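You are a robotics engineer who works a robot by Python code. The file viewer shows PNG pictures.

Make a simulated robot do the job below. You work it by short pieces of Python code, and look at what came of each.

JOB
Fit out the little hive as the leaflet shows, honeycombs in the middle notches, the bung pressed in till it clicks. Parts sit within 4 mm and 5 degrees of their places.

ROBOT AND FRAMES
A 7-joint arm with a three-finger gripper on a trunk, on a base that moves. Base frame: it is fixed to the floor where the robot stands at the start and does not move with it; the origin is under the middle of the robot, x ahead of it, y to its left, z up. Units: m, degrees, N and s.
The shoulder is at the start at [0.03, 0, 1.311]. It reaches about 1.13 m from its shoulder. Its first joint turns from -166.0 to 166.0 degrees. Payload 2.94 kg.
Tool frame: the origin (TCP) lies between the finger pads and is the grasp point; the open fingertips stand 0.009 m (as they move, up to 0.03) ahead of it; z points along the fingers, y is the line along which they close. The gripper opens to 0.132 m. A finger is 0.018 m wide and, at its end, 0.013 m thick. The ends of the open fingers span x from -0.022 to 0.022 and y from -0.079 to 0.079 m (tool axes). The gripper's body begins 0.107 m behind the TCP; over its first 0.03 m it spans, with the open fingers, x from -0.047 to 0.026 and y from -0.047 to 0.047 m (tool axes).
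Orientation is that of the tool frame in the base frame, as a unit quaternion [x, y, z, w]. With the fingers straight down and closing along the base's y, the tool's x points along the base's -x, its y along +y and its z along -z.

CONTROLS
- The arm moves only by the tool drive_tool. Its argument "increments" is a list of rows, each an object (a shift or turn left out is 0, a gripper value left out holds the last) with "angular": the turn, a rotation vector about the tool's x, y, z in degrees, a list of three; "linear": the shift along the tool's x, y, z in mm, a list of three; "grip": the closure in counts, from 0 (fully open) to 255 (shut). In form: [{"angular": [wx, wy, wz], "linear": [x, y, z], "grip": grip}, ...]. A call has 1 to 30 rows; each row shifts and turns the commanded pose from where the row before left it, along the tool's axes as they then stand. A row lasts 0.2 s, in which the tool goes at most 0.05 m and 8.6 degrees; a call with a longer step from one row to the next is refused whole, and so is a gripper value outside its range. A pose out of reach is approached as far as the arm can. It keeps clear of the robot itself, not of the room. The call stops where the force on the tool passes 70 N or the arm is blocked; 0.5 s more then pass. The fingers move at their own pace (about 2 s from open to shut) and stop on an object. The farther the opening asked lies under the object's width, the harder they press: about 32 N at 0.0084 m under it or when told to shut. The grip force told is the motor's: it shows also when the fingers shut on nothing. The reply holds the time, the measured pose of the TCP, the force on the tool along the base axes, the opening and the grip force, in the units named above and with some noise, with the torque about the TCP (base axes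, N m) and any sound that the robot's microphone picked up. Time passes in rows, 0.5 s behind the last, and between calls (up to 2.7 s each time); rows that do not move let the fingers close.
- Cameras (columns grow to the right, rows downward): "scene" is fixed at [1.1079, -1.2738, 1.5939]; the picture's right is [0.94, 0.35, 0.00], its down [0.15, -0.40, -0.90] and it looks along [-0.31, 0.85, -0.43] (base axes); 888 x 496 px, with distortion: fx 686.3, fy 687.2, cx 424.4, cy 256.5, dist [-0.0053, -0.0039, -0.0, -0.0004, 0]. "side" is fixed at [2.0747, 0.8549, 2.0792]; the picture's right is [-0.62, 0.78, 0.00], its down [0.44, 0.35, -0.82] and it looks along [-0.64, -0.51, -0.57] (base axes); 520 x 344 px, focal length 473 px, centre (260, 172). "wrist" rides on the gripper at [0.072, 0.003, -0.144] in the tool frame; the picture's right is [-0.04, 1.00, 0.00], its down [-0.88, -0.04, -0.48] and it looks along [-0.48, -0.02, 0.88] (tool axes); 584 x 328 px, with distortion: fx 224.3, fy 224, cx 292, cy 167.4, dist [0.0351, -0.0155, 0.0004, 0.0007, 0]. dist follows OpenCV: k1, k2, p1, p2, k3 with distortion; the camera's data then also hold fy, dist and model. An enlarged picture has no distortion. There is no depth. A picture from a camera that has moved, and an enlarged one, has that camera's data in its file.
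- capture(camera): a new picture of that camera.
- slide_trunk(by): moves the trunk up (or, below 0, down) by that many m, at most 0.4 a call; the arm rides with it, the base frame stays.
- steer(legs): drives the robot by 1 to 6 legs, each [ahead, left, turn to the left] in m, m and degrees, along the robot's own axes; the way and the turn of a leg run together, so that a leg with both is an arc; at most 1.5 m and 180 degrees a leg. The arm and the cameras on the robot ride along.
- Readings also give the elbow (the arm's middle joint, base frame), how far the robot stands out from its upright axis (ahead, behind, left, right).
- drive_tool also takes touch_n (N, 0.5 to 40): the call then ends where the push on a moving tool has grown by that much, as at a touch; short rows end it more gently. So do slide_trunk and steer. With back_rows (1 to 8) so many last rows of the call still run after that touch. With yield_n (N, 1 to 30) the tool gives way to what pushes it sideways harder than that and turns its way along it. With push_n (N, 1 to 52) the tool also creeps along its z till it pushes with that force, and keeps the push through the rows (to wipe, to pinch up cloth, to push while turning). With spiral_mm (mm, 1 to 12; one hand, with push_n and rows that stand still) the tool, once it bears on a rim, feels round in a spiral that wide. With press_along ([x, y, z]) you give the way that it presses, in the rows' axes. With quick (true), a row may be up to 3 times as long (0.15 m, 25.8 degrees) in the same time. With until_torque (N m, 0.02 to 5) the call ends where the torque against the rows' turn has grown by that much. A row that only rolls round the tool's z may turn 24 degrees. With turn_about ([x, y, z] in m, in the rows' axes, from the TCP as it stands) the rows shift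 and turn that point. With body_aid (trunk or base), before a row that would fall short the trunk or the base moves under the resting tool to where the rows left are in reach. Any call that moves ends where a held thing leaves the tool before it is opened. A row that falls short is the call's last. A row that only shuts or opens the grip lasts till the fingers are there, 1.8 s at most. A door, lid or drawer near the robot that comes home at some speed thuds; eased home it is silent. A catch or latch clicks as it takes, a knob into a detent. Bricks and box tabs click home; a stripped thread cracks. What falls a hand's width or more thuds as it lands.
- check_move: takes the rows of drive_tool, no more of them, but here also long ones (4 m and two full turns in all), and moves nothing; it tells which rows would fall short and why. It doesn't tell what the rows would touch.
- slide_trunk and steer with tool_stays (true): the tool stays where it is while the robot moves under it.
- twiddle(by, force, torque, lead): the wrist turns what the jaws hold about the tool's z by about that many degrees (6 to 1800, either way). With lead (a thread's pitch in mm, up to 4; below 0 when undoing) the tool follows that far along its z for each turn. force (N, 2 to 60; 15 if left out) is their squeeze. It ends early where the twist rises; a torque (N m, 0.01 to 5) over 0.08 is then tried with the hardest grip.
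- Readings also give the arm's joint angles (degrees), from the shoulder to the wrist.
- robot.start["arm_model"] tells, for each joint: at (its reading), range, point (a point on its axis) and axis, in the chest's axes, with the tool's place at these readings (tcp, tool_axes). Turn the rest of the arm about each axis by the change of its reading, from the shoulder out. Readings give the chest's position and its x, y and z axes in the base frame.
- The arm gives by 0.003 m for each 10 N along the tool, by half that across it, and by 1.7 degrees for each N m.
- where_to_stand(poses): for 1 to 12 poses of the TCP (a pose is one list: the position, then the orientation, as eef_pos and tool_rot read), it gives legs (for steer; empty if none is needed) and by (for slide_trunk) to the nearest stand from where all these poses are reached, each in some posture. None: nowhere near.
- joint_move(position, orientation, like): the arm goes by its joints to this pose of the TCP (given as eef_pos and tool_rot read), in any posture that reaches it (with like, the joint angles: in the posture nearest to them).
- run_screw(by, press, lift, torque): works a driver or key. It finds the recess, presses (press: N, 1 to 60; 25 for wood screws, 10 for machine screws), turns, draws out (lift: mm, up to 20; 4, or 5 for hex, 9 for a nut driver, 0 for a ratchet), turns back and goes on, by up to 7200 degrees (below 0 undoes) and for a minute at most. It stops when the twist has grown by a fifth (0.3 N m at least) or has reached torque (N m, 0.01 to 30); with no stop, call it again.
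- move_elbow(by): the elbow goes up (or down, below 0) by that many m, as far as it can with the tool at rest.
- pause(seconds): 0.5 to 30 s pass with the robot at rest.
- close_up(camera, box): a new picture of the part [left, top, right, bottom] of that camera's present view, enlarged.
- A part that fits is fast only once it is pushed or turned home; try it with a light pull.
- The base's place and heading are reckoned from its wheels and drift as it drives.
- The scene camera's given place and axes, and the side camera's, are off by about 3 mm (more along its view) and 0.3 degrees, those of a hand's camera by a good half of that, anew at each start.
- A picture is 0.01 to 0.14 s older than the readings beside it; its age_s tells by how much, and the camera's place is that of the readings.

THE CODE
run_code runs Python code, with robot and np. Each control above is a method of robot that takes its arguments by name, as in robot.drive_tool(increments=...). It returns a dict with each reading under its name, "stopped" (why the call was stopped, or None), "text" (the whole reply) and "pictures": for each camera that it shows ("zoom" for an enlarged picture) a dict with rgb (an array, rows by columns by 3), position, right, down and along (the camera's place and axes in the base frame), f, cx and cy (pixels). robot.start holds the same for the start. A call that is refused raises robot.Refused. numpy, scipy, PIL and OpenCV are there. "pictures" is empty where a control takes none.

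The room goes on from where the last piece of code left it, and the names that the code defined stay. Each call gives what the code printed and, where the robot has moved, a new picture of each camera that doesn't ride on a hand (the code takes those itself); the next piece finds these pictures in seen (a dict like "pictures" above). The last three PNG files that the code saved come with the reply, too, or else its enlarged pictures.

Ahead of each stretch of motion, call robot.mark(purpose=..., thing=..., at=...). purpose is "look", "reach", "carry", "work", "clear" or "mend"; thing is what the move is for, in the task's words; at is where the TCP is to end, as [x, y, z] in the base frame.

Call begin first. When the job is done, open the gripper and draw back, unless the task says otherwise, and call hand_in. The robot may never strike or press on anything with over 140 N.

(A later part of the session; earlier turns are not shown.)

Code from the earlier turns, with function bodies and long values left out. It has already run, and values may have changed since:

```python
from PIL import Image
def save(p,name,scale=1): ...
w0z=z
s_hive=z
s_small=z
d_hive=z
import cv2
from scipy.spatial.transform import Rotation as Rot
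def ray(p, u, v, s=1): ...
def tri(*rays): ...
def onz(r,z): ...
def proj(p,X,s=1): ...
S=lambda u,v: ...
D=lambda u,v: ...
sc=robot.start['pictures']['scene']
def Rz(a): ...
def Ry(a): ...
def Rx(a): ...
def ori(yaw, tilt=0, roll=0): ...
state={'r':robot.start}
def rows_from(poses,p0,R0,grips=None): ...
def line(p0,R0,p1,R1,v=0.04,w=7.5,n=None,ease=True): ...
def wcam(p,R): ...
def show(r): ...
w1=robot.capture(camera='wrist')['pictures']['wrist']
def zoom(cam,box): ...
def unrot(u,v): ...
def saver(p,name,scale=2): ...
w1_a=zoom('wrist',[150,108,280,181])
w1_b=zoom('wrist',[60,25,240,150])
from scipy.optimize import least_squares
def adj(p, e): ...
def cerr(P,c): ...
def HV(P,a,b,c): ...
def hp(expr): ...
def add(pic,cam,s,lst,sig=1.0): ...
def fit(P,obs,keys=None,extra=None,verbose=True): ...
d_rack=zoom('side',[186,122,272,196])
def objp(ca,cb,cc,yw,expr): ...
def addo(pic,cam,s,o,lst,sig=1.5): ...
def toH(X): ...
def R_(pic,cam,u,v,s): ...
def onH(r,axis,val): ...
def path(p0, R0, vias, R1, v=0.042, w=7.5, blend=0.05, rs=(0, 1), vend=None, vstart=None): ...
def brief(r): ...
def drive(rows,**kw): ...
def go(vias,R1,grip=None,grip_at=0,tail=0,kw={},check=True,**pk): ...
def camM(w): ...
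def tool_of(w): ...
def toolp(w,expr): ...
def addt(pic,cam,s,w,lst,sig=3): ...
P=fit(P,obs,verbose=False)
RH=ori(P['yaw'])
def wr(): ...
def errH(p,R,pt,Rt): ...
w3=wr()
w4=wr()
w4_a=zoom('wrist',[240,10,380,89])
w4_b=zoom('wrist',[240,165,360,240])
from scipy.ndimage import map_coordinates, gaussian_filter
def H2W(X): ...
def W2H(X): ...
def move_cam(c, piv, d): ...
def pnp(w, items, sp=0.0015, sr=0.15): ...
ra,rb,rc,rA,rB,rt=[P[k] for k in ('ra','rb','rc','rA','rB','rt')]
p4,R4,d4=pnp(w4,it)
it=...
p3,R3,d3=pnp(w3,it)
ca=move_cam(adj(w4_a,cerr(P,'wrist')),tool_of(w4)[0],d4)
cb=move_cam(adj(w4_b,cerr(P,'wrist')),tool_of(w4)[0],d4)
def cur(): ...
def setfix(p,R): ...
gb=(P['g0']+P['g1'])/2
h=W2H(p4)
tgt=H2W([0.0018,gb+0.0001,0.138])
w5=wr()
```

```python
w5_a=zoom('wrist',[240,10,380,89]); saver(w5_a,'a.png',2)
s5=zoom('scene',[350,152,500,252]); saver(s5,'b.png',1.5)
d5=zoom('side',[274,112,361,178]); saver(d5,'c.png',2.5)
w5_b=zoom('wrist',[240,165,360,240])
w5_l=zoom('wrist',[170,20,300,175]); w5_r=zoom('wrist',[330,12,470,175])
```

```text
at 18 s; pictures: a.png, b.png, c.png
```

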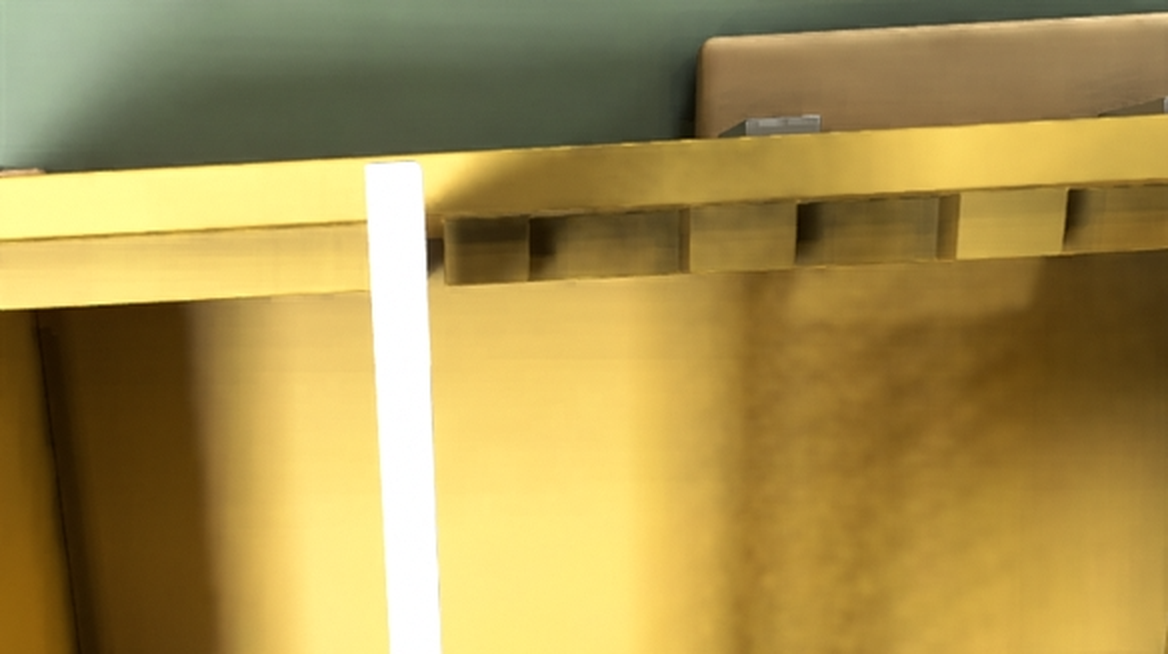

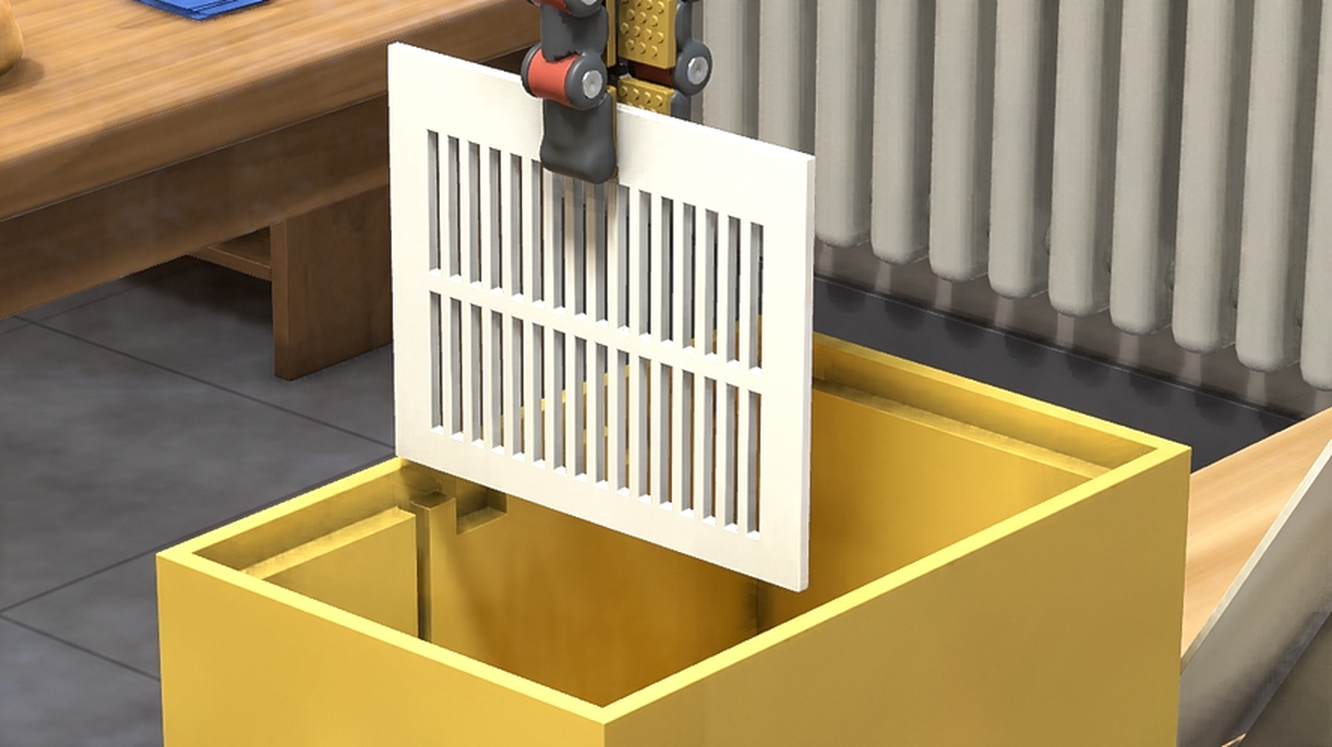

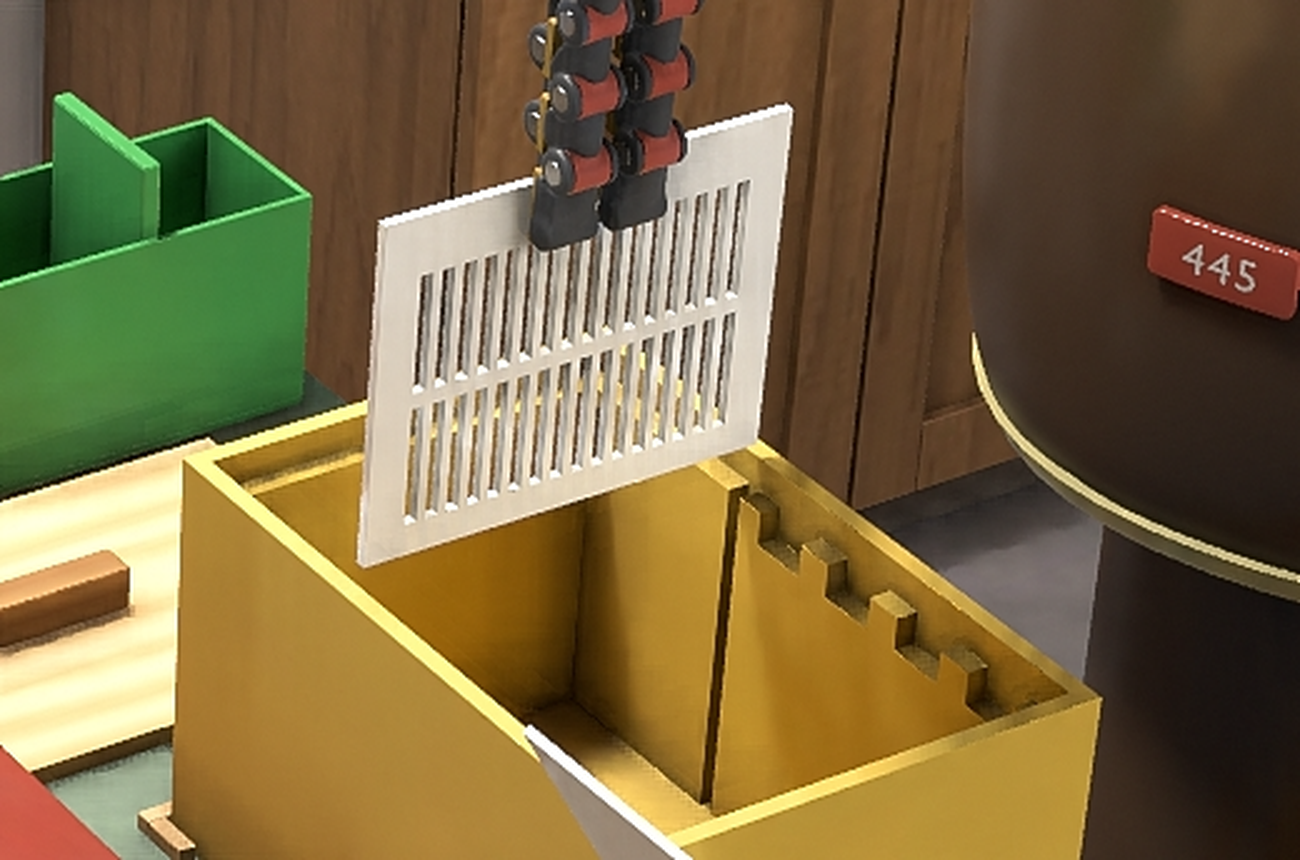

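```python
def fproj(c,X):
    X=X-c['position']; z=X@c['along']; x=X@c['right']/z; y=X@c['down']/z
    if c.get('dist') is not None:
        k1,k2,p1,p2,k3=c['dist']; r2=x*x+y*y; g=1+k1*r2+k2*r2*r2
        x,y=x*g+2*p1*x*y+p2*(r2+2*x*x),y*g+p1*(r2+2*y*y)+2*p2*x*y
    return np.stack([c['cx']+c['f']*x,c['cy']+c.get('fy',c['f'])*y],-1)
def box(a0,a1,b0,b1,c0,c1): return np.array([[a0,b0,c0],[a1,b1,c1]],float)
def box_edges(B,which='all'):
    lo,hi=B; E=[]
    for ax in range(3):
        o=[i for i in range(3) if i!=ax]
        for s in (0,1):
            for t in (0,1):
                p=np.zeros(3);p[o[0]]=B[s,o[0]];p[o[1]]=B[t,o[1]];q=p.copy();p[ax]=lo[ax];q[ax]=hi[ax];E.append((p,q))
    return E
def rect(a,b,c,a0=0,b0=0): 
    k=[(a0-a,b0-b,c),(a0+a,b0-b,c),(a0+a,b0+b,c),(a0-a,b0+b,c)]; return [(k[i],k[(i+1)%4]) for i in range(4)]
def hive_model(Q):
    A,B,t,dl,Ai,Bi,Hf,g0,g1,n0,nw,npi,nd=[Q[k] for k in 'A B t dl Ai Bi Hf g0 g1 n0 nw npi nd'.split()]; zm=Q['zm']
    E=rect(A,B,0)+rect(A-t,B-t,0)
    E+=[((s*A,u*B,-0.003),(s*A,u*B,zm+0.015)) for s in(-1,1) for u in (-1,1)]
    E+=[((-Ai,u*Bi,-dl),(Ai,u*Bi,-dl)) for u in (-1,1)]
    Bx=[box(-A,-A+t,-B,B,zm,0),box(A-t,A,-B,B,zm,0),box(-A,A,-B,-B+t,zm,0),box(-A,A,B-t,B,zm,0),box(-A,A,-B,-Bi,zm,-dl),box(-A,A,Bi,B,zm,-dl),box(-A,A,-B,B,zm,-Hf)]
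    for s in (-1,1):
        lo,hi=sorted([s*Ai,s*A])
        E+=[((s*Ai,-Bi,-dl),(s*Ai,g0,-dl)),((s*Ai,g0,-dl),(s*Ai,g0,-Hf+0.01)),((s*Ai,g1,-dl),(s*Ai,g1,-Hf+0.01))]
        Bx+=[box(lo,hi,-B,g0,zm,-dl),box(lo,hi,g1,B,zm,-dl-nd)]
        prev=g1
        for i in range(4):
            b0=n0+i*npi;b1=b0+nw
            E+=[((s*Ai,b0,-dl-nd),(s*Ai,b1,-dl-nd)),((s*Ai,prev,-dl),(s*Ai,b0,-dl)),((s*Ai,b0,-dl),(s*(A-t),b0,-dl)),((s*Ai,b1,-dl),(s*(A-t),b1,-dl))]
            Bx+=[box(lo,hi,prev,b0,zm,-dl)];prev=b1
        Bx+=[box(lo,hi,prev,B,zm,-dl)]
    return np.array(E,float),Bx
def hidden(o,X,boxes):
    d=o-X; h=np.zeros(len(X),bool); d=np.where(np.abs(d)<1e-9,1e-9,d)
    for B in boxes:
        t0=(B[0]+0.0002-X)/d;t1=(B[1]-0.0002-X)/d
        tn=np.minimum(t0,t1).max(1);tf=np.maximum(t0,t1).min(1); h|=(tf>np.maximum(tn,0))&(tn<1)
    return h
def pose6(Q,n): return np.array([Q[n+k] for k in ('a','b','c')]),Rot.from_euler('xyz',[Q[n+k] for k in ('rx','ry','rz')],degrees=True).as_matrix()
def setpose(Q,n,p,r=(0,0,0)): Q.update({n+k:float(v) for k,v in zip(('a','b','c','rx','ry','rz'),list(p)+list(r))})
def camH(pic,cam):
    # camera in the hive's frame, with the mount error of the bundle fit
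    c=adj(pic,cerr(P,cam)); c['position']=W2H(c['position'])
    for k in ('right','down','along'): c[k]=c[k]@Rz(P['yaw'])
    return c
def cam_now(Q,v):
    c,n,piv=v['c'],v['n'],v['piv']
    return move_cam(c,piv,np.r_[[Q[n+k] for k in 'abc'],np.radians([Q[n+k] for k in ('rx','ry','rz')])])
def view(pic,cam,n,Q,excl=()):
    if n+'a' not in Q: setpose(Q,n,(0,0,0))
    piv=W2H(tool_of(pic)[0]) if cam=='wrist' else np.zeros(3)
    return dict(pic=pic,c=camH(pic,cam),n=n,piv=piv,cam=cam,img=gaussian_filter(pic['rgb'].astype(np.float32),(0.7,0.7,0)),excl=excl)
def finger_boxes(wd):
    y=wd/2; zt=0.03-(0.0486-np.sqrt(0.0486**2-(y-0.027)**2))
    return [box(-0.011,0.011,-y-0.02,-y+0.0005,-0.075,zt+0.001),box(-0.024,0.024,y-0.0005,y+0.02,-0.075,zt+0.001),box(-0.011,0.011,-max(0.047,y+.02),-min(y,.02),-0.11,-0.05),box(-0.024,0.024,min(y,.02),max(0.047,y+.02),-0.11,-0.05),box(-0.047,0.03,-0.05,0.05,-0.2,-0.107)]
def efit(Q,objs,views,keys,prior={},ranges=(0.003,0.0015,0.0008),hand=None,step=0.003,verbose=True,thr=3):
    # objs: list of (model fn, pose name or None); hand: (pH,RH,width)
    Q=dict(Q)
    def geom(Q):
        out=[]
        for fn,n in objs:
            E,Bx=fn(Q); p,R=pose6(Q,n) if n else (np.zeros(3),np.eye(3)); out.append((np.array(E,float)@R.T+p,Bx,p,R))
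        return out
    base={k:Q[k] for k in keys}
    for rg in ranges:
        G=geom(Q); E=np.concatenate([g[0] for g in G]); own=np.concatenate([[i]*len(g[0]) for i,g in enumerate(G)])
        Ln=np.linalg.norm(E[:,1]-E[:,0],axis=1); ns=np.maximum(2,(Ln/step).astype(int))
        idx=np.repeat(np.arange(len(E)),ns); tt=np.concatenate([np.linspace(min(.3,0.002/l),1-min(.3,0.002/l),n) for n,l in zip(ns,Ln)])
        X=E[idx,0]+(E[idx,1]-E[idx,0])*tt[:,None]; M=[]
        for v in views:
            c=cam_now(Q,v); h=np.zeros(len(X),bool)
            for _,Bx,p,R in G: h|=hidden((c['position']-p)@R,(X-p)@R,Bx)
            hd=v.get('hand',hand)
            if hd is not None: h|=hidden((c['position']-hd[0])@hd[1],(X-hd[0])@hd[1],finger_boxes(hd[2]))
            uv=fproj(c,X); tg=fproj(c,X+(E[idx,1]-E[idx,0])/Ln[idx,None]*0.001)-uv; dep=(X-c['position'])@c['along']
            tl=np.linalg.norm(tg,axis=1); tg/=tl[:,None]+1e-12; nr=np.stack([-tg[:,1],tg[:,0]],1); ppm=c['f']/dep
            Hh,Ww=v['img'].shape[:2]; ok=~h&(dep>0.03)&(uv[:,0]>6)&(uv[:,0]<Ww-7)&(uv[:,1]>6)&(uv[:,1]<Hh-7)&(tl>0.25*ppm*0.001)
            for poly in v['excl']: ok&=np.array([cv2.pointPolygonTest(np.float32(poly),(float(a),float(b)),False)<0 for a,b in uv])
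            I=np.where(ok)[0]
            if len(I)==0: M.append(None); continue
            rp=max(2.0,float(np.median(ppm[I]))*rg); ss=np.arange(-rp-1,rp+1.01,0.25)
            pr=0
            for k in (-1.5,0,1.5):
                q=uv[I,None]+nr[I,None]*ss[None,:,None]+tg[I,None]*k
                pr=pr+np.stack([map_coordinates(v['img'][...,ch],[q[...,1],q[...,0]],order=1,mode='nearest') for ch in range(3)],-1)/3
            g=np.linalg.norm(pr[:,4:]-pr[:,:-4],axis=2); s2=ss[2:-2]
            j=(g*np.exp(-0.5*(s2/rp)**2)).argmax(1); good=(g[np.arange(len(I)),j]>thr)&(j>1)&(j<len(s2)-2)
            off=[]
            for i_,j_ in enumerate(j):
                a,b=max(0,j_-5),min(len(s2),j_+6); w_=np.maximum(g[i_,a:b]-0.7*g[i_,j_],0)+1e-9; off.append((w_*s2[a:b]).sum()/w_.sum())
            off=np.array(off); I2=I[good]
            M.append((I2,uv[I2]+nr[I2]*off[good,None],nr[I2],ppm[I2]))
        def res(x,split=False):
            Z=dict(Q);Z.update(zip(keys,x)); E=np.concatenate([g[0] for g in geom(Z)]); X=E[idx,0]+(E[idx,1]-E[idx,0])*tt[:,None]; o=[]
            for v,m in zip(views,M):
                o.append(((fproj(cam_now(Z,v),X[m[0]])-m[1])*m[2]).sum(1)/0.6 if m is not None else np.zeros(0))
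            if split: return o
            return np.r_[np.concatenate(o),[0.0],[(Z[k]-base[k])/prior.get(k,3.0 if k[-2:] in('rx','ry','rz') else 0.01)*1.0 for k in keys]]
        nk=len(keys)
        def loss(z):
            r=np.stack([np.log1p(z),1/(1+z),-1/(1+z)**2]); r[0,-nk:]=z[-nk:];r[1,-nk:]=1;r[2,-nk:]=0; return r
        s=least_squares(res,[Q[k] for k in keys],x_scale=[0.2 if k[-2:] in('rx','ry','rz') else 0.001 for k in keys],loss=loss,f_scale=max(1,rg/0.001),max_nfev=25)
        Q.update(zip(keys,s.x))
    if verbose:
        sd=np.sqrt(np.diag(np.linalg.pinv(s.jac.T@s.jac)))
        print(' '.join(f"{k}={Q[k]*(1 if k[-2:] in('rx','ry','rz') else 1000):.2f}({d*(1 if k[-2:] in('rx','ry','rz') else 1000):.2f})" for k,d in zip(keys,sd)))
        print('pts/med px',[(len(o),round(float(np.median(np.abs(o))*0.6),2)) if len(o) else 0 for o in res(s.x,True)])
    rr=res(s.x,True)
    for v,m,o in zip(views,M,rr): v['m']=m; v['res']=o; v['own']=own[idx[m[0]]] if m is not None else None
    return Q
def overlay(v,name,s=2):
    im=np.array(Image.fromarray(v['pic']['rgb']).resize((int(v['img'].shape[1]*s),int(v['img'].shape[0]*s)),Image.LANCZOS))
    if v['m'] is not None:
        for q,n,o in zip(v['m'][1],v['m'][2],v['res']):
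            x=(q+n*o*0.6+0.5)*s-0.5
            cv2.circle(im,(int(round(x[0])),int(round(x[1]))),1,(0,0,255) if abs(o)<1.7 else (255,0,255),-1)
    if name: Image.fromarray(im).save(name)
    return im
K6=lambda n:[n+k for k in ('a','b','c','rx','ry','rz')]
def pri(n,p,r): return {k:(r if k[-2:] in('rx','ry','rz') else p) for k in K6(n)}
def grid_model(Q):
    B=box(-Q['eL'],Q['eL'],-Q['eT'],Q['eT'],-Q['eH'],0); return box_edges(B),[B]
Q=dict(P); Q['eH']=0.123; Q['eT']=0.002; setpose(Q,'G_',(-0.001,gb-0.0005,0.128))
hand5=(W2H(cur()[0]),Rz(-P['yaw'])@cur()[1],0.004)
V0=[view(s_hive,'scene','S_',Q),view(d_hive,'side','D_',Q,excl=[np.array([[570,398],[1130,860],[640,860],[660,570]])/2.5]),view(w1_a,'wrist','W1_',Q),view(w1_b,'wrist','W1_',Q)]
for v in V0[2:]: v['hand']=(W2H(tool_of(w1)[0]),Rz(-P['yaw'])@tool_of(w1)[1],0.132)
V0[0]['excl']=[np.array([[540,747],[780,600],[1332,400],[1332,747]])/1.5]
dims='A t dl Ai Bi g0 g1 n0 nw npi nd'.split()
Q=efit(Q,[(hive_model,None)],V0,dims+K6('S_')+K6('D_')+K6('W1_'),prior={**pri('S_',.001,.08),**pri('D_',.001,.08),**pri('W1_',.001,.15)},ranges=(0.0015,0.001))
overlay(V0[0],'a.png',1.5)
V5=[view(s5,'scene','S_',Q),view(d5,'side','D_',Q,excl=[np.array([[520,720],[700,860],[520,860]])/2.5])]+[view(x,'wrist','W5_',Q) for x in (w5_a,w5_b,w5_l,w5_r)]
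Q=efit(Q,[(hive_model,None),(grid_model,'G_')],V5,K6('W5_')+K6('G_')+['eL','eH'],prior={**pri('W5_',.002,.2)},hand=hand5)
overlay(V5[0],'b.png',1.5); overlay(V5[5],'c.png',2)
```

```text
A=84.71(0.04) t=6.89(0.03) dl=12.24(0.06) Ai=70.05(0.08) Bi=114.52(0.04) g0=-39.52(0.05) g1=-33.92(0.05) n0=-22.66(0.14) nw=21.53(0.20) npi=35.86(0.07) nd=11.97(0.08) S_a=-1.87(0.32) S_b=2.46(0.35) S_c=-1.42(0.20) S_rx=0.02(0.01) S_ry=-0.06(0.02) S_rz=-0.04(0.02) D_a=-1.78(0.40) D_b=-2.52(0.49) D_c=-1.85(0.41) D_rx=0.20(0.02) D_ry=-0.07(0.03) D_rz=-0.12(0.03) W1_a=0.51(0.12) W1_b=0.51(0.17) W1_c=-0.37(0.13) W1_rx=-0.06(0.02) W1_ry=0.04(0.03) W1_rz=-0.01(0.02)
pts/med px [(824, 0.13), (790, 0.11), (363, 0.13), (524, 0.18)]
W5_a=-0.67(0.12) W5_b=-0.71(0.06) W5_c=1.21(0.06) W5_rx=0.09(0.02) W5_ry=-0.02(0.05) W5_rz=-0.05(0.01) G_a=-1.18(0.05) G_b=-37.36(0.06) G_c=128.94(0.05) G_rx=-0.54(0.03) G_ry=-0.42(0.03) G_rz=-0.10(0.02) eL=76.74(0.04) eH=123.33(0.06)
pts/med px [(786, 0.18), (788, 0.14), (191, 0.32), (43, 0.23), (447, 0.22), (476, 0.21)]
at 18 s; pictures: a.png, b.png, c.png
```

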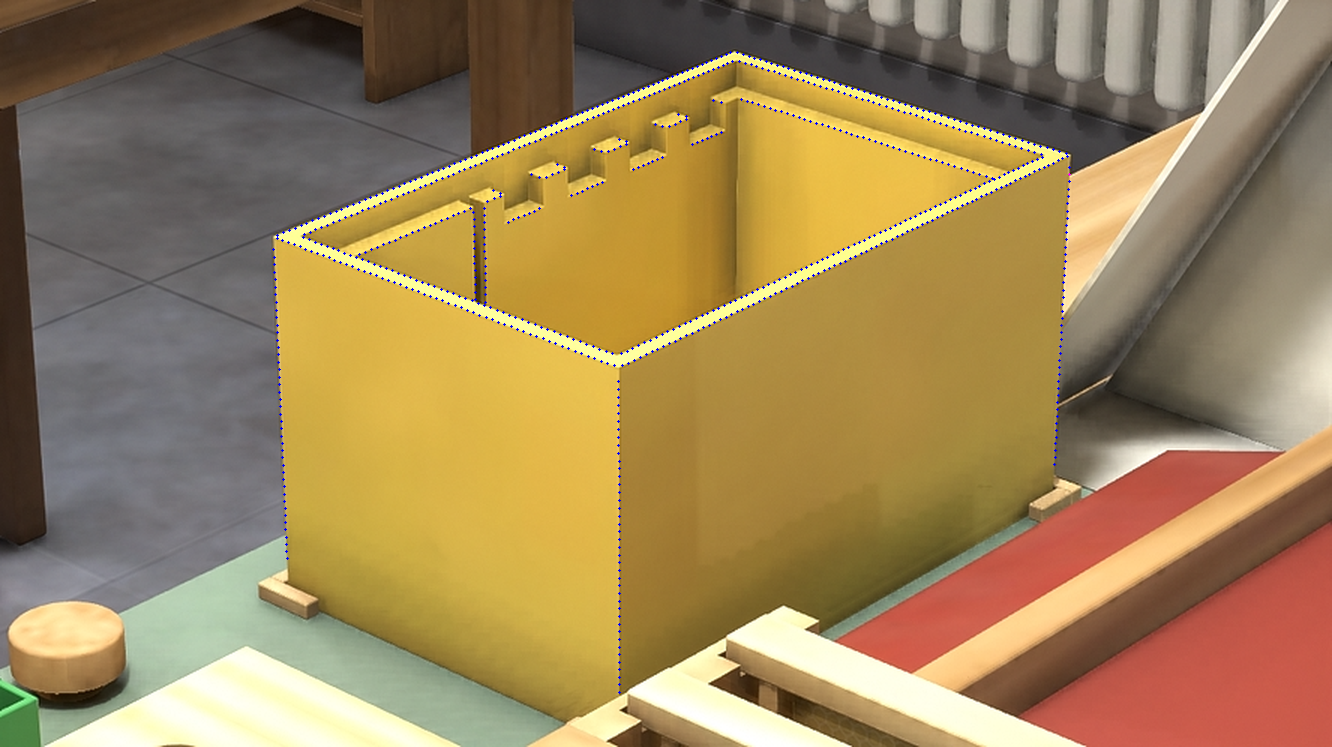

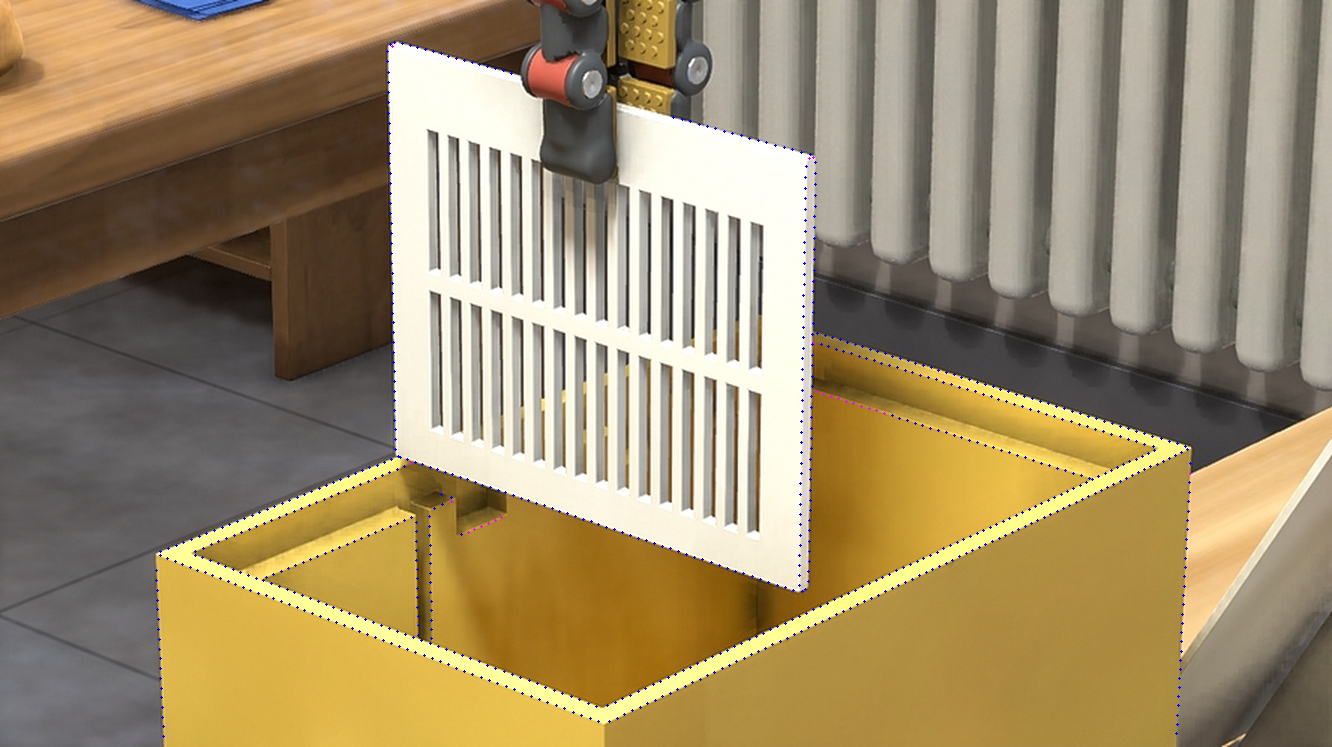

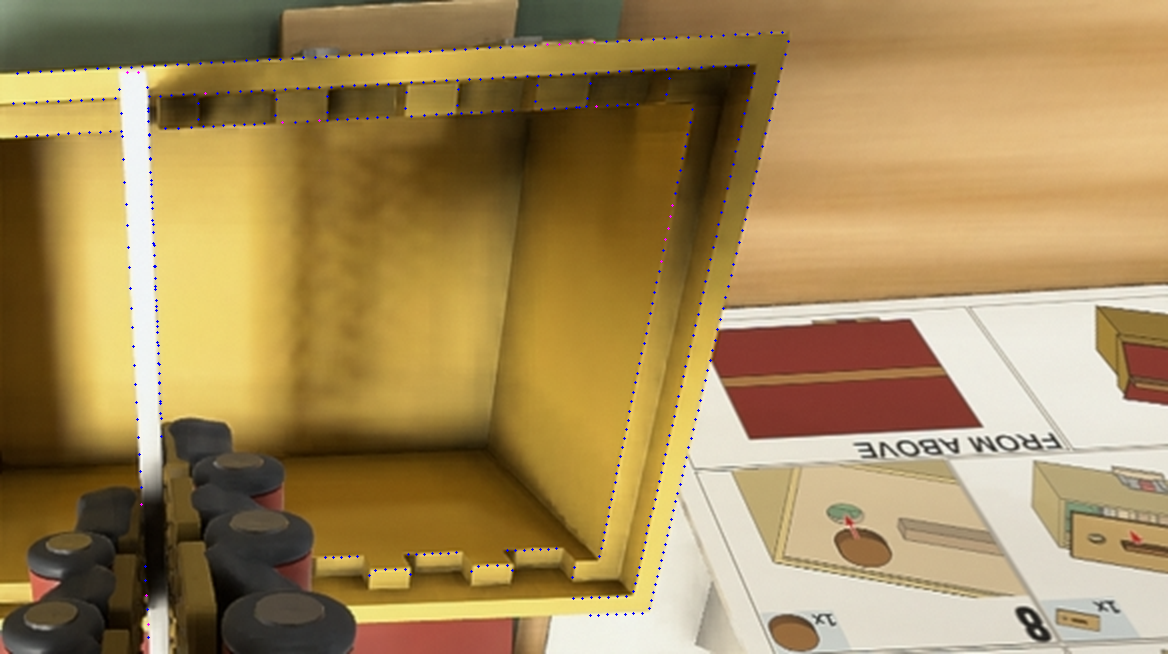

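```python
def toolH(Q,n,w):
    p,R=tool_of(w); p=W2H(p); R=Rz(-P['yaw'])@R; d,M=pose6(Q,n); return p+d,M@R
def fixH(pH,RHh): setfix(H2W(pH),Rz(P['yaw'])@RHh)
def tool_for(Q,n,tp,tR,pH,RHh):
    # tool pose (world) that puts object n at tp,tR (hive frame)
    op,oR=pose6(Q,n); M=tR@oR.T
    return H2W(np.array(tp)+M@(pH-op)),Rz(P['yaw'])@M@RHh
gb=(Q['g0']+Q['g1'])/2
pH,RHh=toolH(Q,'W5_',w5); fixH(pH,RHh); print(pH,errH(*cur(),cur()[0],RH)[1])
pa,Ra=tool_for(Q,'G_',(0,gb,Q['eH']+0.003),np.eye(3),pH,RHh)
pb,_=tool_for(Q,'G_',(0,gb,Q['eH']-0.008),np.eye(3),pH,RHh)
p0,R0=cur()
rows=rows_from([(pa,Ra),((pa+pb)/2,Ra),(pb,Ra),(pb,Ra),(pb,Ra)],p0,R0)
r=drive(rows,touch_n=4)
def look_hive(tag,Q,sbox=[350,152,500,252],dbox=[274,112,361,178],wboxes=([240,10,380,89],[240,165,360,240],[150,10,300,200],[330,5,490,200])):
    w=wr(); n='W'+tag+'_'
    V=[view(zoom('scene',sbox),'scene','S_',Q),view(zoom('side',dbox),'side','D_',Q)]+[view(zoom('wrist',b),'wrist',n,Q) for b in wboxes]
    lf=np.array([[576,405],[1130,860],[640,860],[660,570]]); 
    V[1]['excl']=[np.array([fproj(dict(V[1]['pic']),(lambda o,d:o+2*d)(*ray(d_hive,u,v,2.5))) for u,v in [[566,395],[1140,860],[640,860],[650,570]]])]
    setpose(Q,n,(0,0,0)); p,R=cur()
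    return w,n,V,(W2H(p),Rz(-P['yaw'])@R,state['r']['grip_width'])
w6,n,V,hand=look_hive('6',Q); setpose(Q,'G_',(0,gb,Q['eH']-0.008))
Q=efit(Q,[(hive_model,None),(grid_model,'G_')],V,K6(n)+K6('G_'),prior={**pri(n,.002,.2)},hand=hand)
gp,gR=pose6(Q,'G_'); print('bottom',(gp+gR@[0,0,-Q['eH']])*1000,gb)
overlay(V[0],'a.png',1.5)
```

```text
[ 0.0003 -0.0373  0.1342] [-0.16 -0.36 -0.11]
t 20.0 stop: None | H [  2.6 -36.5 119.8] F_H [-0.5  0.4 -0.9] T_H [0.01 0.04 0.04] w 0.0042 ff 29.5
   >> mean force: [0.02, -0.24, -0.69]
W6_a=-0.91(0.10) W6_b=-0.03(0.06) W6_c=0.46(0.06) W6_rx=0.10(0.02) W6_ry=-0.07(0.04) W6_rz=-0.04(0.01) G_a=0.04(0.05) G_b=-36.64(0.05) G_c=115.51(0.03) G_rx=-0.14(0.03) G_ry=-0.00(0.03) G_rz=-0.07(0.02)
pts/med px [(768, 0.17), (795, 0.14), (179, 0.41), (41, 0.32), (470, 0.23), (500, 0.22)]
bottom [  0.041  -36.9467  -7.8235] -0.03671842141485608
at 20 s; pictures: scene, side, a.png
```

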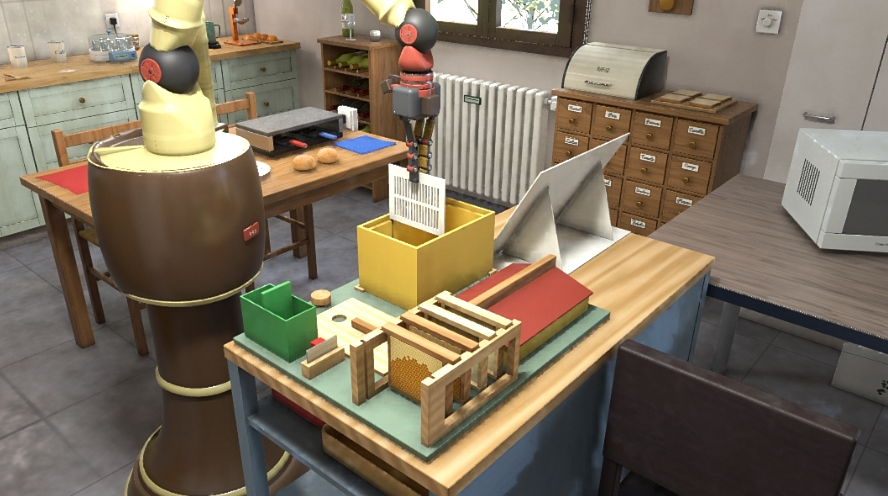

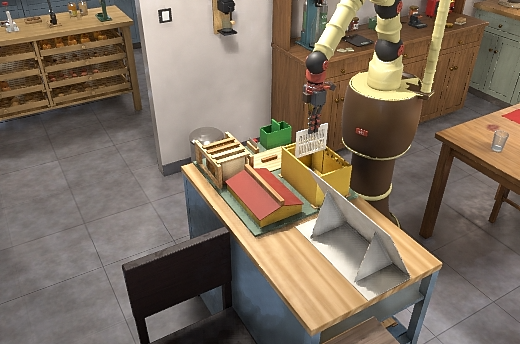

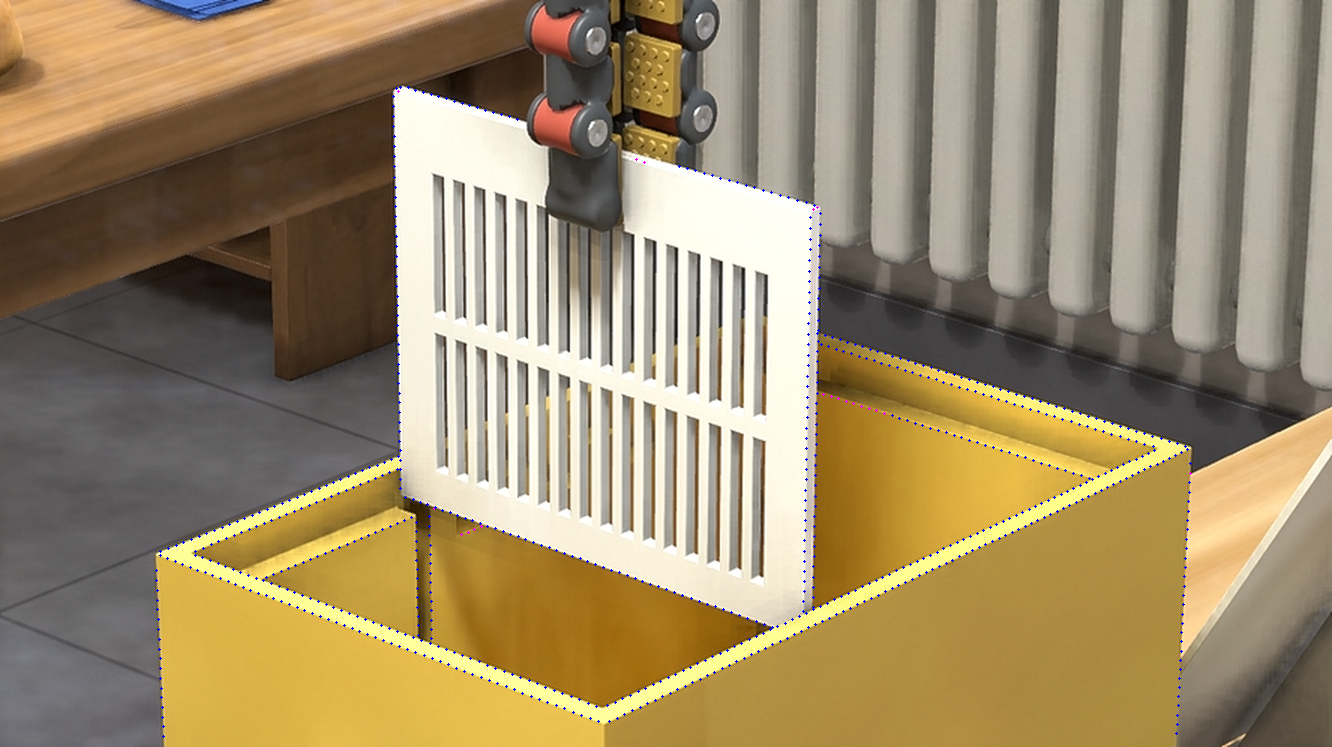

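```python
pH,RHh=toolH(Q,n,w6); fixH(pH,RHh)
p0,R0=cur()
cs_=[-0.012,-0.018,-0.03,-0.05,-0.07,-0.09,-0.11,-0.125,-0.131,-0.134,-0.136,-0.138,-0.140]
poses=[tool_for(Q,'G_',(0,gb,Q['eH']+c),np.eye(3),pH,RHh) for c in cs_]
r=drive(rows_from(poses,p0,R0),touch_n=6)
w7,n,V,hand=look_hive('7',Q); setpose(Q,'G_',(0,gb,hand[0][2]-0.0055))
Q=efit(Q,[(hive_model,None),(grid_model,'G_')],V,K6(n)+K6('G_'),prior={**pri(n,.002,.2)},hand=hand)
gp,gR=pose6(Q,'G_'); print('bottom',(gp+gR@[0,0,-Q['eH']])*1000,gb)
overlay(V[0],'a.png',1.5)
```

```text
t 26.2 stop: None | H [  2.1 -35.6  -9.1] F_H [-0.2  0.   2.2] T_H [0.01 0.03 0.01] w 0.0042 ff 30.0
W7_a=-0.68(0.01) W7_b=-0.37(0.04) W7_c=0.11(0.05) W7_rx=0.02(0.03) W7_ry=0.23(0.05) W7_rz=-0.18(0.01) G_a=-0.29(0.05) G_b=-36.15(0.04) G_c=-14.05(0.06) G_rx=-0.06(0.03) G_ry=-0.01(0.07) G_rz=-0.07(0.02)
pts/med px [(660, 0.19), (670, 0.15), (92, 0.38), (56, 0.5), (342, 0.22), (354, 0.25)]
bottom [  -0.2676  -36.2648 -137.3822] -0.03671842141485608
at 26 s; pictures: scene, side, a.png
```

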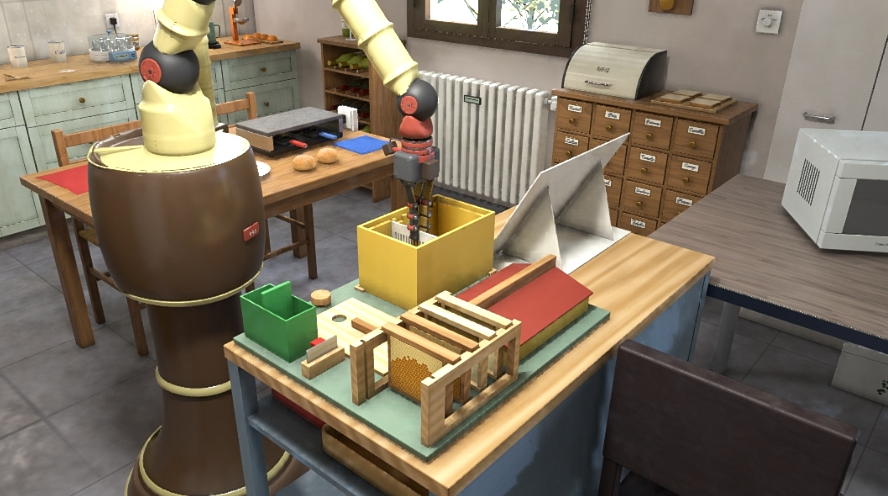

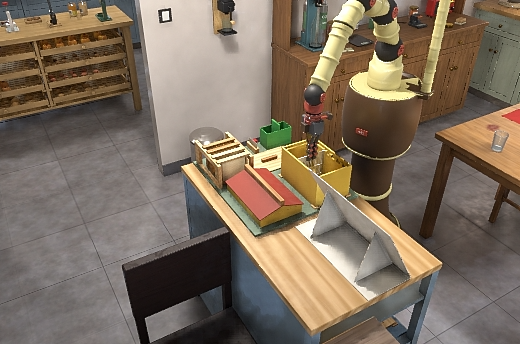

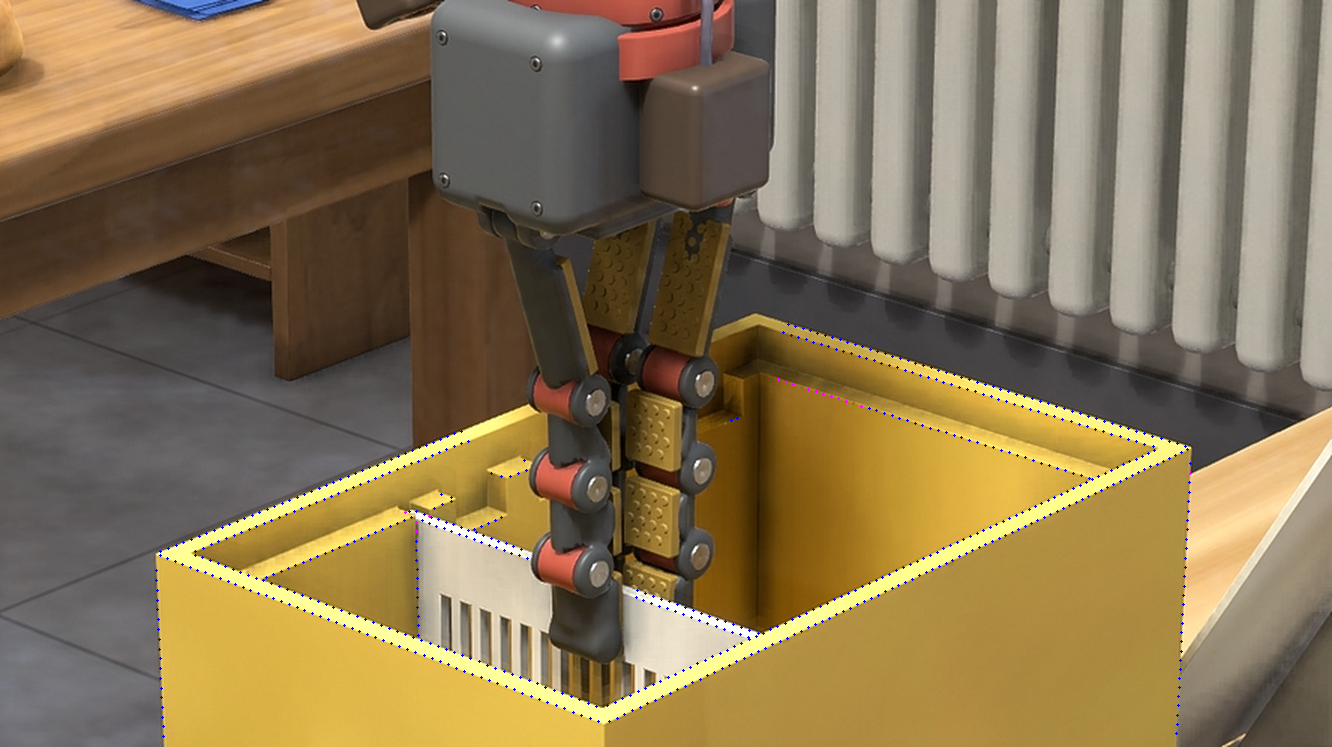

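```python
pH,RHh=toolH(Q,n,w7); fixH(pH,RHh)
def triH(*rs):
    X,res=tri(*[R_(*r) for r in rs]); return np.round(W2H(X)*1000,1),res
print('far-left top',triH((s_small,'scene',670,237,1.5),(d_rack,'side',1094,139,2.5),(w5,'wrist',108,252,2)))
print('far-right top',triH((s_small,'scene',476,333,1.5),(d_rack,'side',1008,68,2.5)))
print('near-left top',triH((s_small,'scene',373,87,1.5),(d5,'side',311,195,2.5),(w0z,'wrist',590,142,2)))
print('near-right top',triH((s_small,'scene',178,172,1.5),(d5,'side',210,118,2.5),(w0z,'wrist',483,106,2)))
print('handle left',triH((s_small,'scene',508,76,1.5),(d5,'side',143,170,2.5)))
print('handle right',triH((s_small,'scene',328,155,1.5),(d5,'side',54,97,2.5)))
print('bottom far right',onH(R_(s_small,'scene',500,603,1.5),2,P['zm']))
```

```text
far-left top (array([  26. , -357.7,  -49.1]), array([13.7, 16.5, 26.8]))
far-right top (array([  27.9, -411.6,  -59.8]), array([0.3, 0.3]))
near-left top (array([-108.4, -344.1,  -59.8]), array([1.1, 0.8, 1.5]))
near-right top (array([-108.2, -412.8,  -59.9]), array([0.5, 0.6, 0.8]))
handle left (array([ -36.6, -345.7,  -30.1]), array([0.4, 0.4]))
handle right (array([ -37. , -408.5,  -30. ]), array([0., 0.]))
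bottom far right [ 0.0256 -0.4107 -0.1493]
at 26 s; pictures: none, as the robot has not moved
```

```python
def feeder_model(Q):
    a,b,H,w,hT,hH,hB=[Q[k] for k in ('dA','dB','dH','dw','dT','dhH','dhB')]
    Bx=[box(-a,-a+w,-b,b,0,H),box(a-w,a,-b,b,0,H),box(-a,a,-b,-b+w,0,H),box(-a,a,b-w,b,0,H),box(-a,a,-b,b,0,w),box(-hT,hT,-hB,hB,0,hH)]
    E=box_edges(box(-a,a,-b,b,0,H))+rect(a-w,b-w,H)+rect(hT,hB,hH)+[((s*hT,u*hB,H),(s*hT,u*hB,hH)) for s in(-1,1) for u in (-1,1)]
    return E,Bx
Q.update(dA=0.068,dB=0.0343,dH=0.0892,dw=0.0022,dT=0.0035,dhH=0.119,dhB=0.0315); setpose(Q,'F_',(-0.0402,-0.378,-0.149),(0,0,0.5))
R90=ori(P['yaw']+90)
robot.mark(purpose='clear',thing='grid (excluder)',at=list(H2W([pH[0],pH[1],0.06])))
r=drive([{'grip':200}])
fixH(pH,RHh)
tgt=H2W([-0.0402,-0.378,0.02])
robot.mark(purpose='reach',thing='feeder',at=list(H2W([-0.0402,-0.378,-0.026])))
r=go([H2W([pH[0],pH[1],0.085]),H2W([-0.0402,-0.378,0.085]),tgt],ori(P['yaw']+90.5),blend=[0.05,0.06],rs=(0.12,0.9),w=8.2,tail=2)
w8,n,V,hand=look_hive('8',Q,sbox=[215,255,365,370],dbox=[235,100,322,160],wboxes=([150,0,430,200],))
V[1]['excl']=[]
Q=efit(Q,[(feeder_model,'F_')],V,K6(n)+['F_a','F_b','F_c','F_rz','dA','dB','dH','dw','dT','dhH','dhB'],prior={**pri(n,.002,.2)},hand=hand)
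overlay(V[0],'a.png',1.5);overlay(V[2],'b.png',2)
pH,RHh=toolH(Q,n,w8); print(pH,hand[0])
```

```text
t 27.2 stop: None | H [  0.8 -37.3 -11.1] F_H [ 1.4 -0.8  0.1] T_H [-0.03 -0.02 -0.02] w 0.0287 ff 0.0
   >> mean force: [-0.17, -0.07, 1.18]
t 32.0 stop: None | H [ -38.6 -377.6   16.3] F_H [-0.3  0.3  0.1] T_H [-0.01 -0.02 -0.02] w 0.0287 ff 0.2
   >> mean force: [0.01, 0.0, -0.1]
   rows 18 err mm(H) [ 1.7  0.2 -3.5] deg(H) [-0.07  0.05  0.42]
W8_a=2.46(0.26) W8_b=-1.10(0.25) W8_c=-2.17(0.40) W8_rx=0.06(0.09) W8_ry=0.42(0.15) W8_rz=0.09(0.11) F_a=-38.20(0.12) F_b=-380.11(0.07) F_c=-151.05(0.14) F_rz=-0.32(0.10) dA=65.41(0.11) dB=33.80(0.08) dH=94.29(0.16) dw=1.44(0.10) dT=3.80(0.11) dhH=120.49(0.18) dhB=30.90(0.18)
pts/med px [(135, 0.67), (187, 0.66), (172, 0.28)]
[-0.0359 -0.3793  0.0148] [-0.0385 -0.3778  0.0165]
at 32 s; pictures: scene, side, a.png, b.png
```

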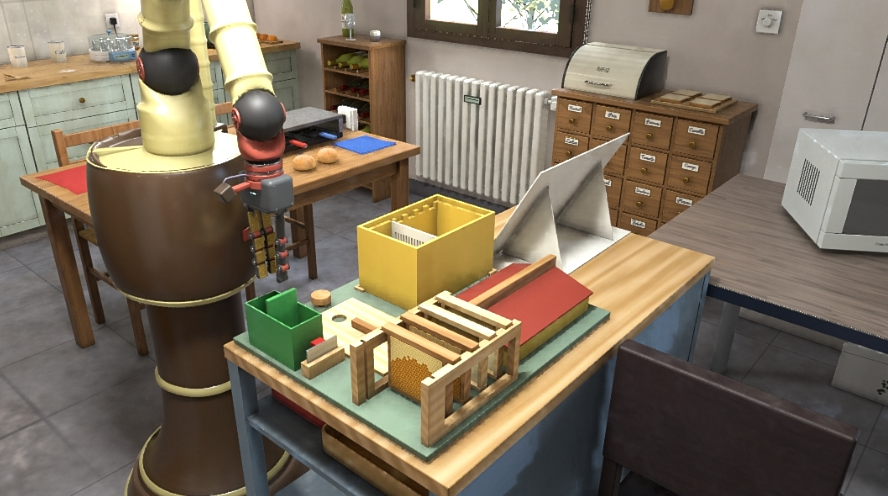

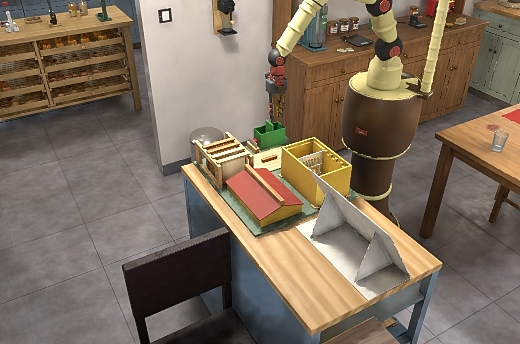

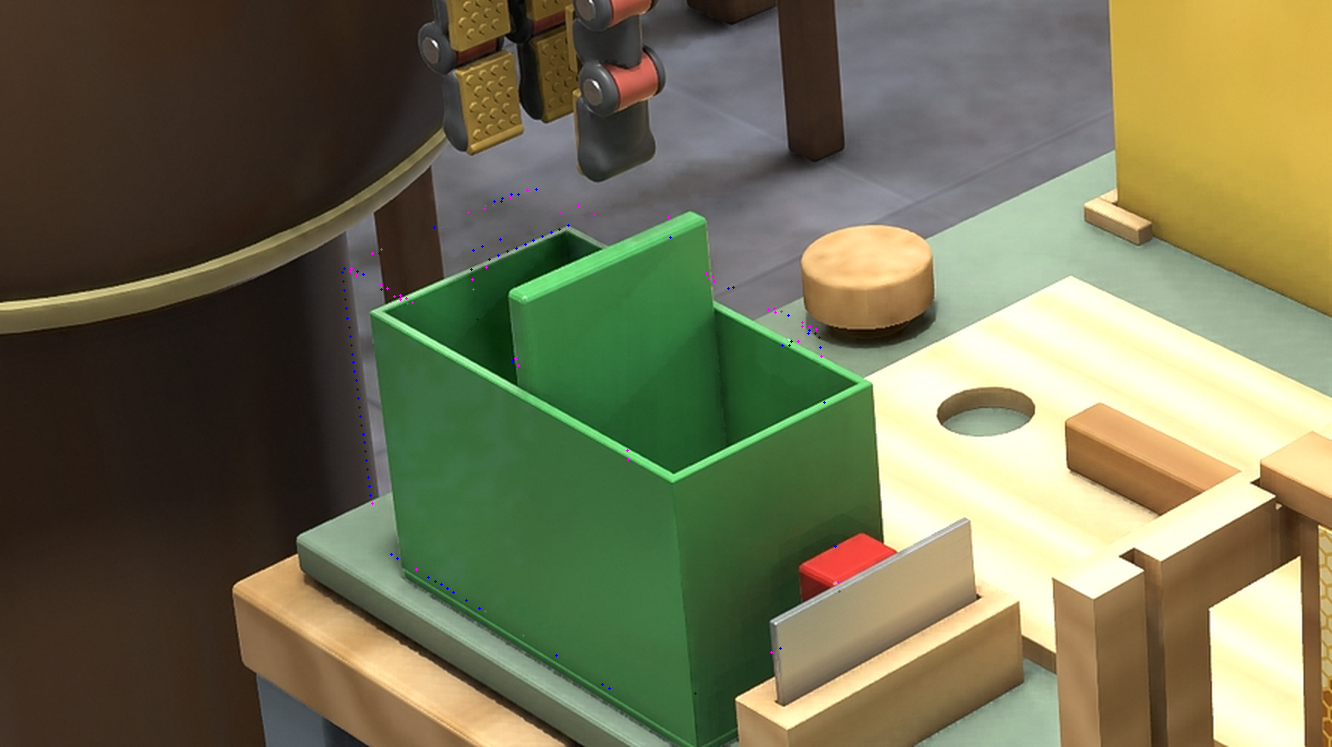

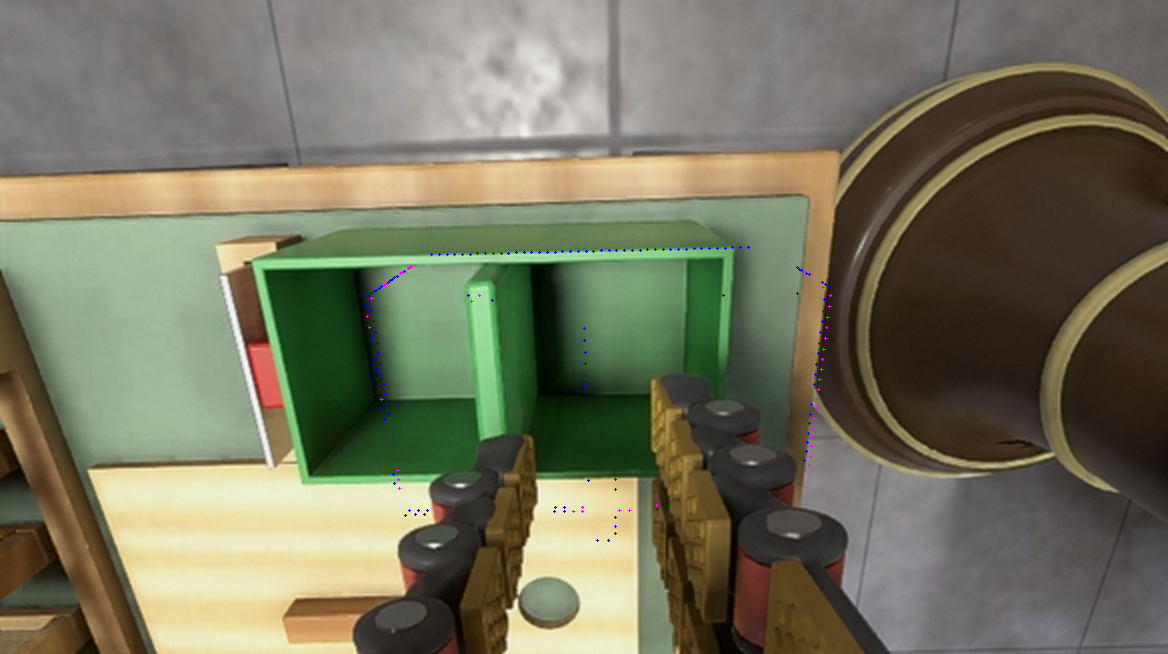

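```python
s8=V[0]['pic']; w8z=V[2]['pic']
print('far-right top',triH((s8,'scene',675,481,1.5),(w8z,'wrist',253,260,2)))
print('far-left top',triH((s8,'scene',872,383,1.5),(w8z,'wrist',302,483,2)))
print('near-right top',triH((s8,'scene',371,313,1.5),(w8z,'wrist',734,250,2)))
s_small2=zoom('scene',[230,270,400,385])
a=s_small['rgb'].astype(float);b=s_small2['rgb'].astype(float)
im=np.stack([a.mean(2),b.mean(2),b.mean(2)],-1).astype(np.uint8)
Image.fromarray(im).resize((1332,747),Image.LANCZOS).save('a.png')
sc2=robot.capture(camera='scene')['pictures']['scene']
a=sc['rgb'].astype(float);b=sc2['rgb'].astype(float)
Image.fromarray(np.stack([a.mean(2),b.mean(2),b.mean(2)],-1).astype(np.uint8)[160:480,200:740]).resize((1080,640),Image.LANCZOS).save('b.png')
```

```text
far-right top (array([  56.6, -422.8,  -59.6]), array([0.7, 0.7]))
far-left top (array([  57.2, -354.7,  -59.3]), array([0.7, 0.7]))
near-right top (array([ -78.8, -422.5,  -59.2]), array([0., 0.]))
at 32 s; pictures: a.png, b.png
```

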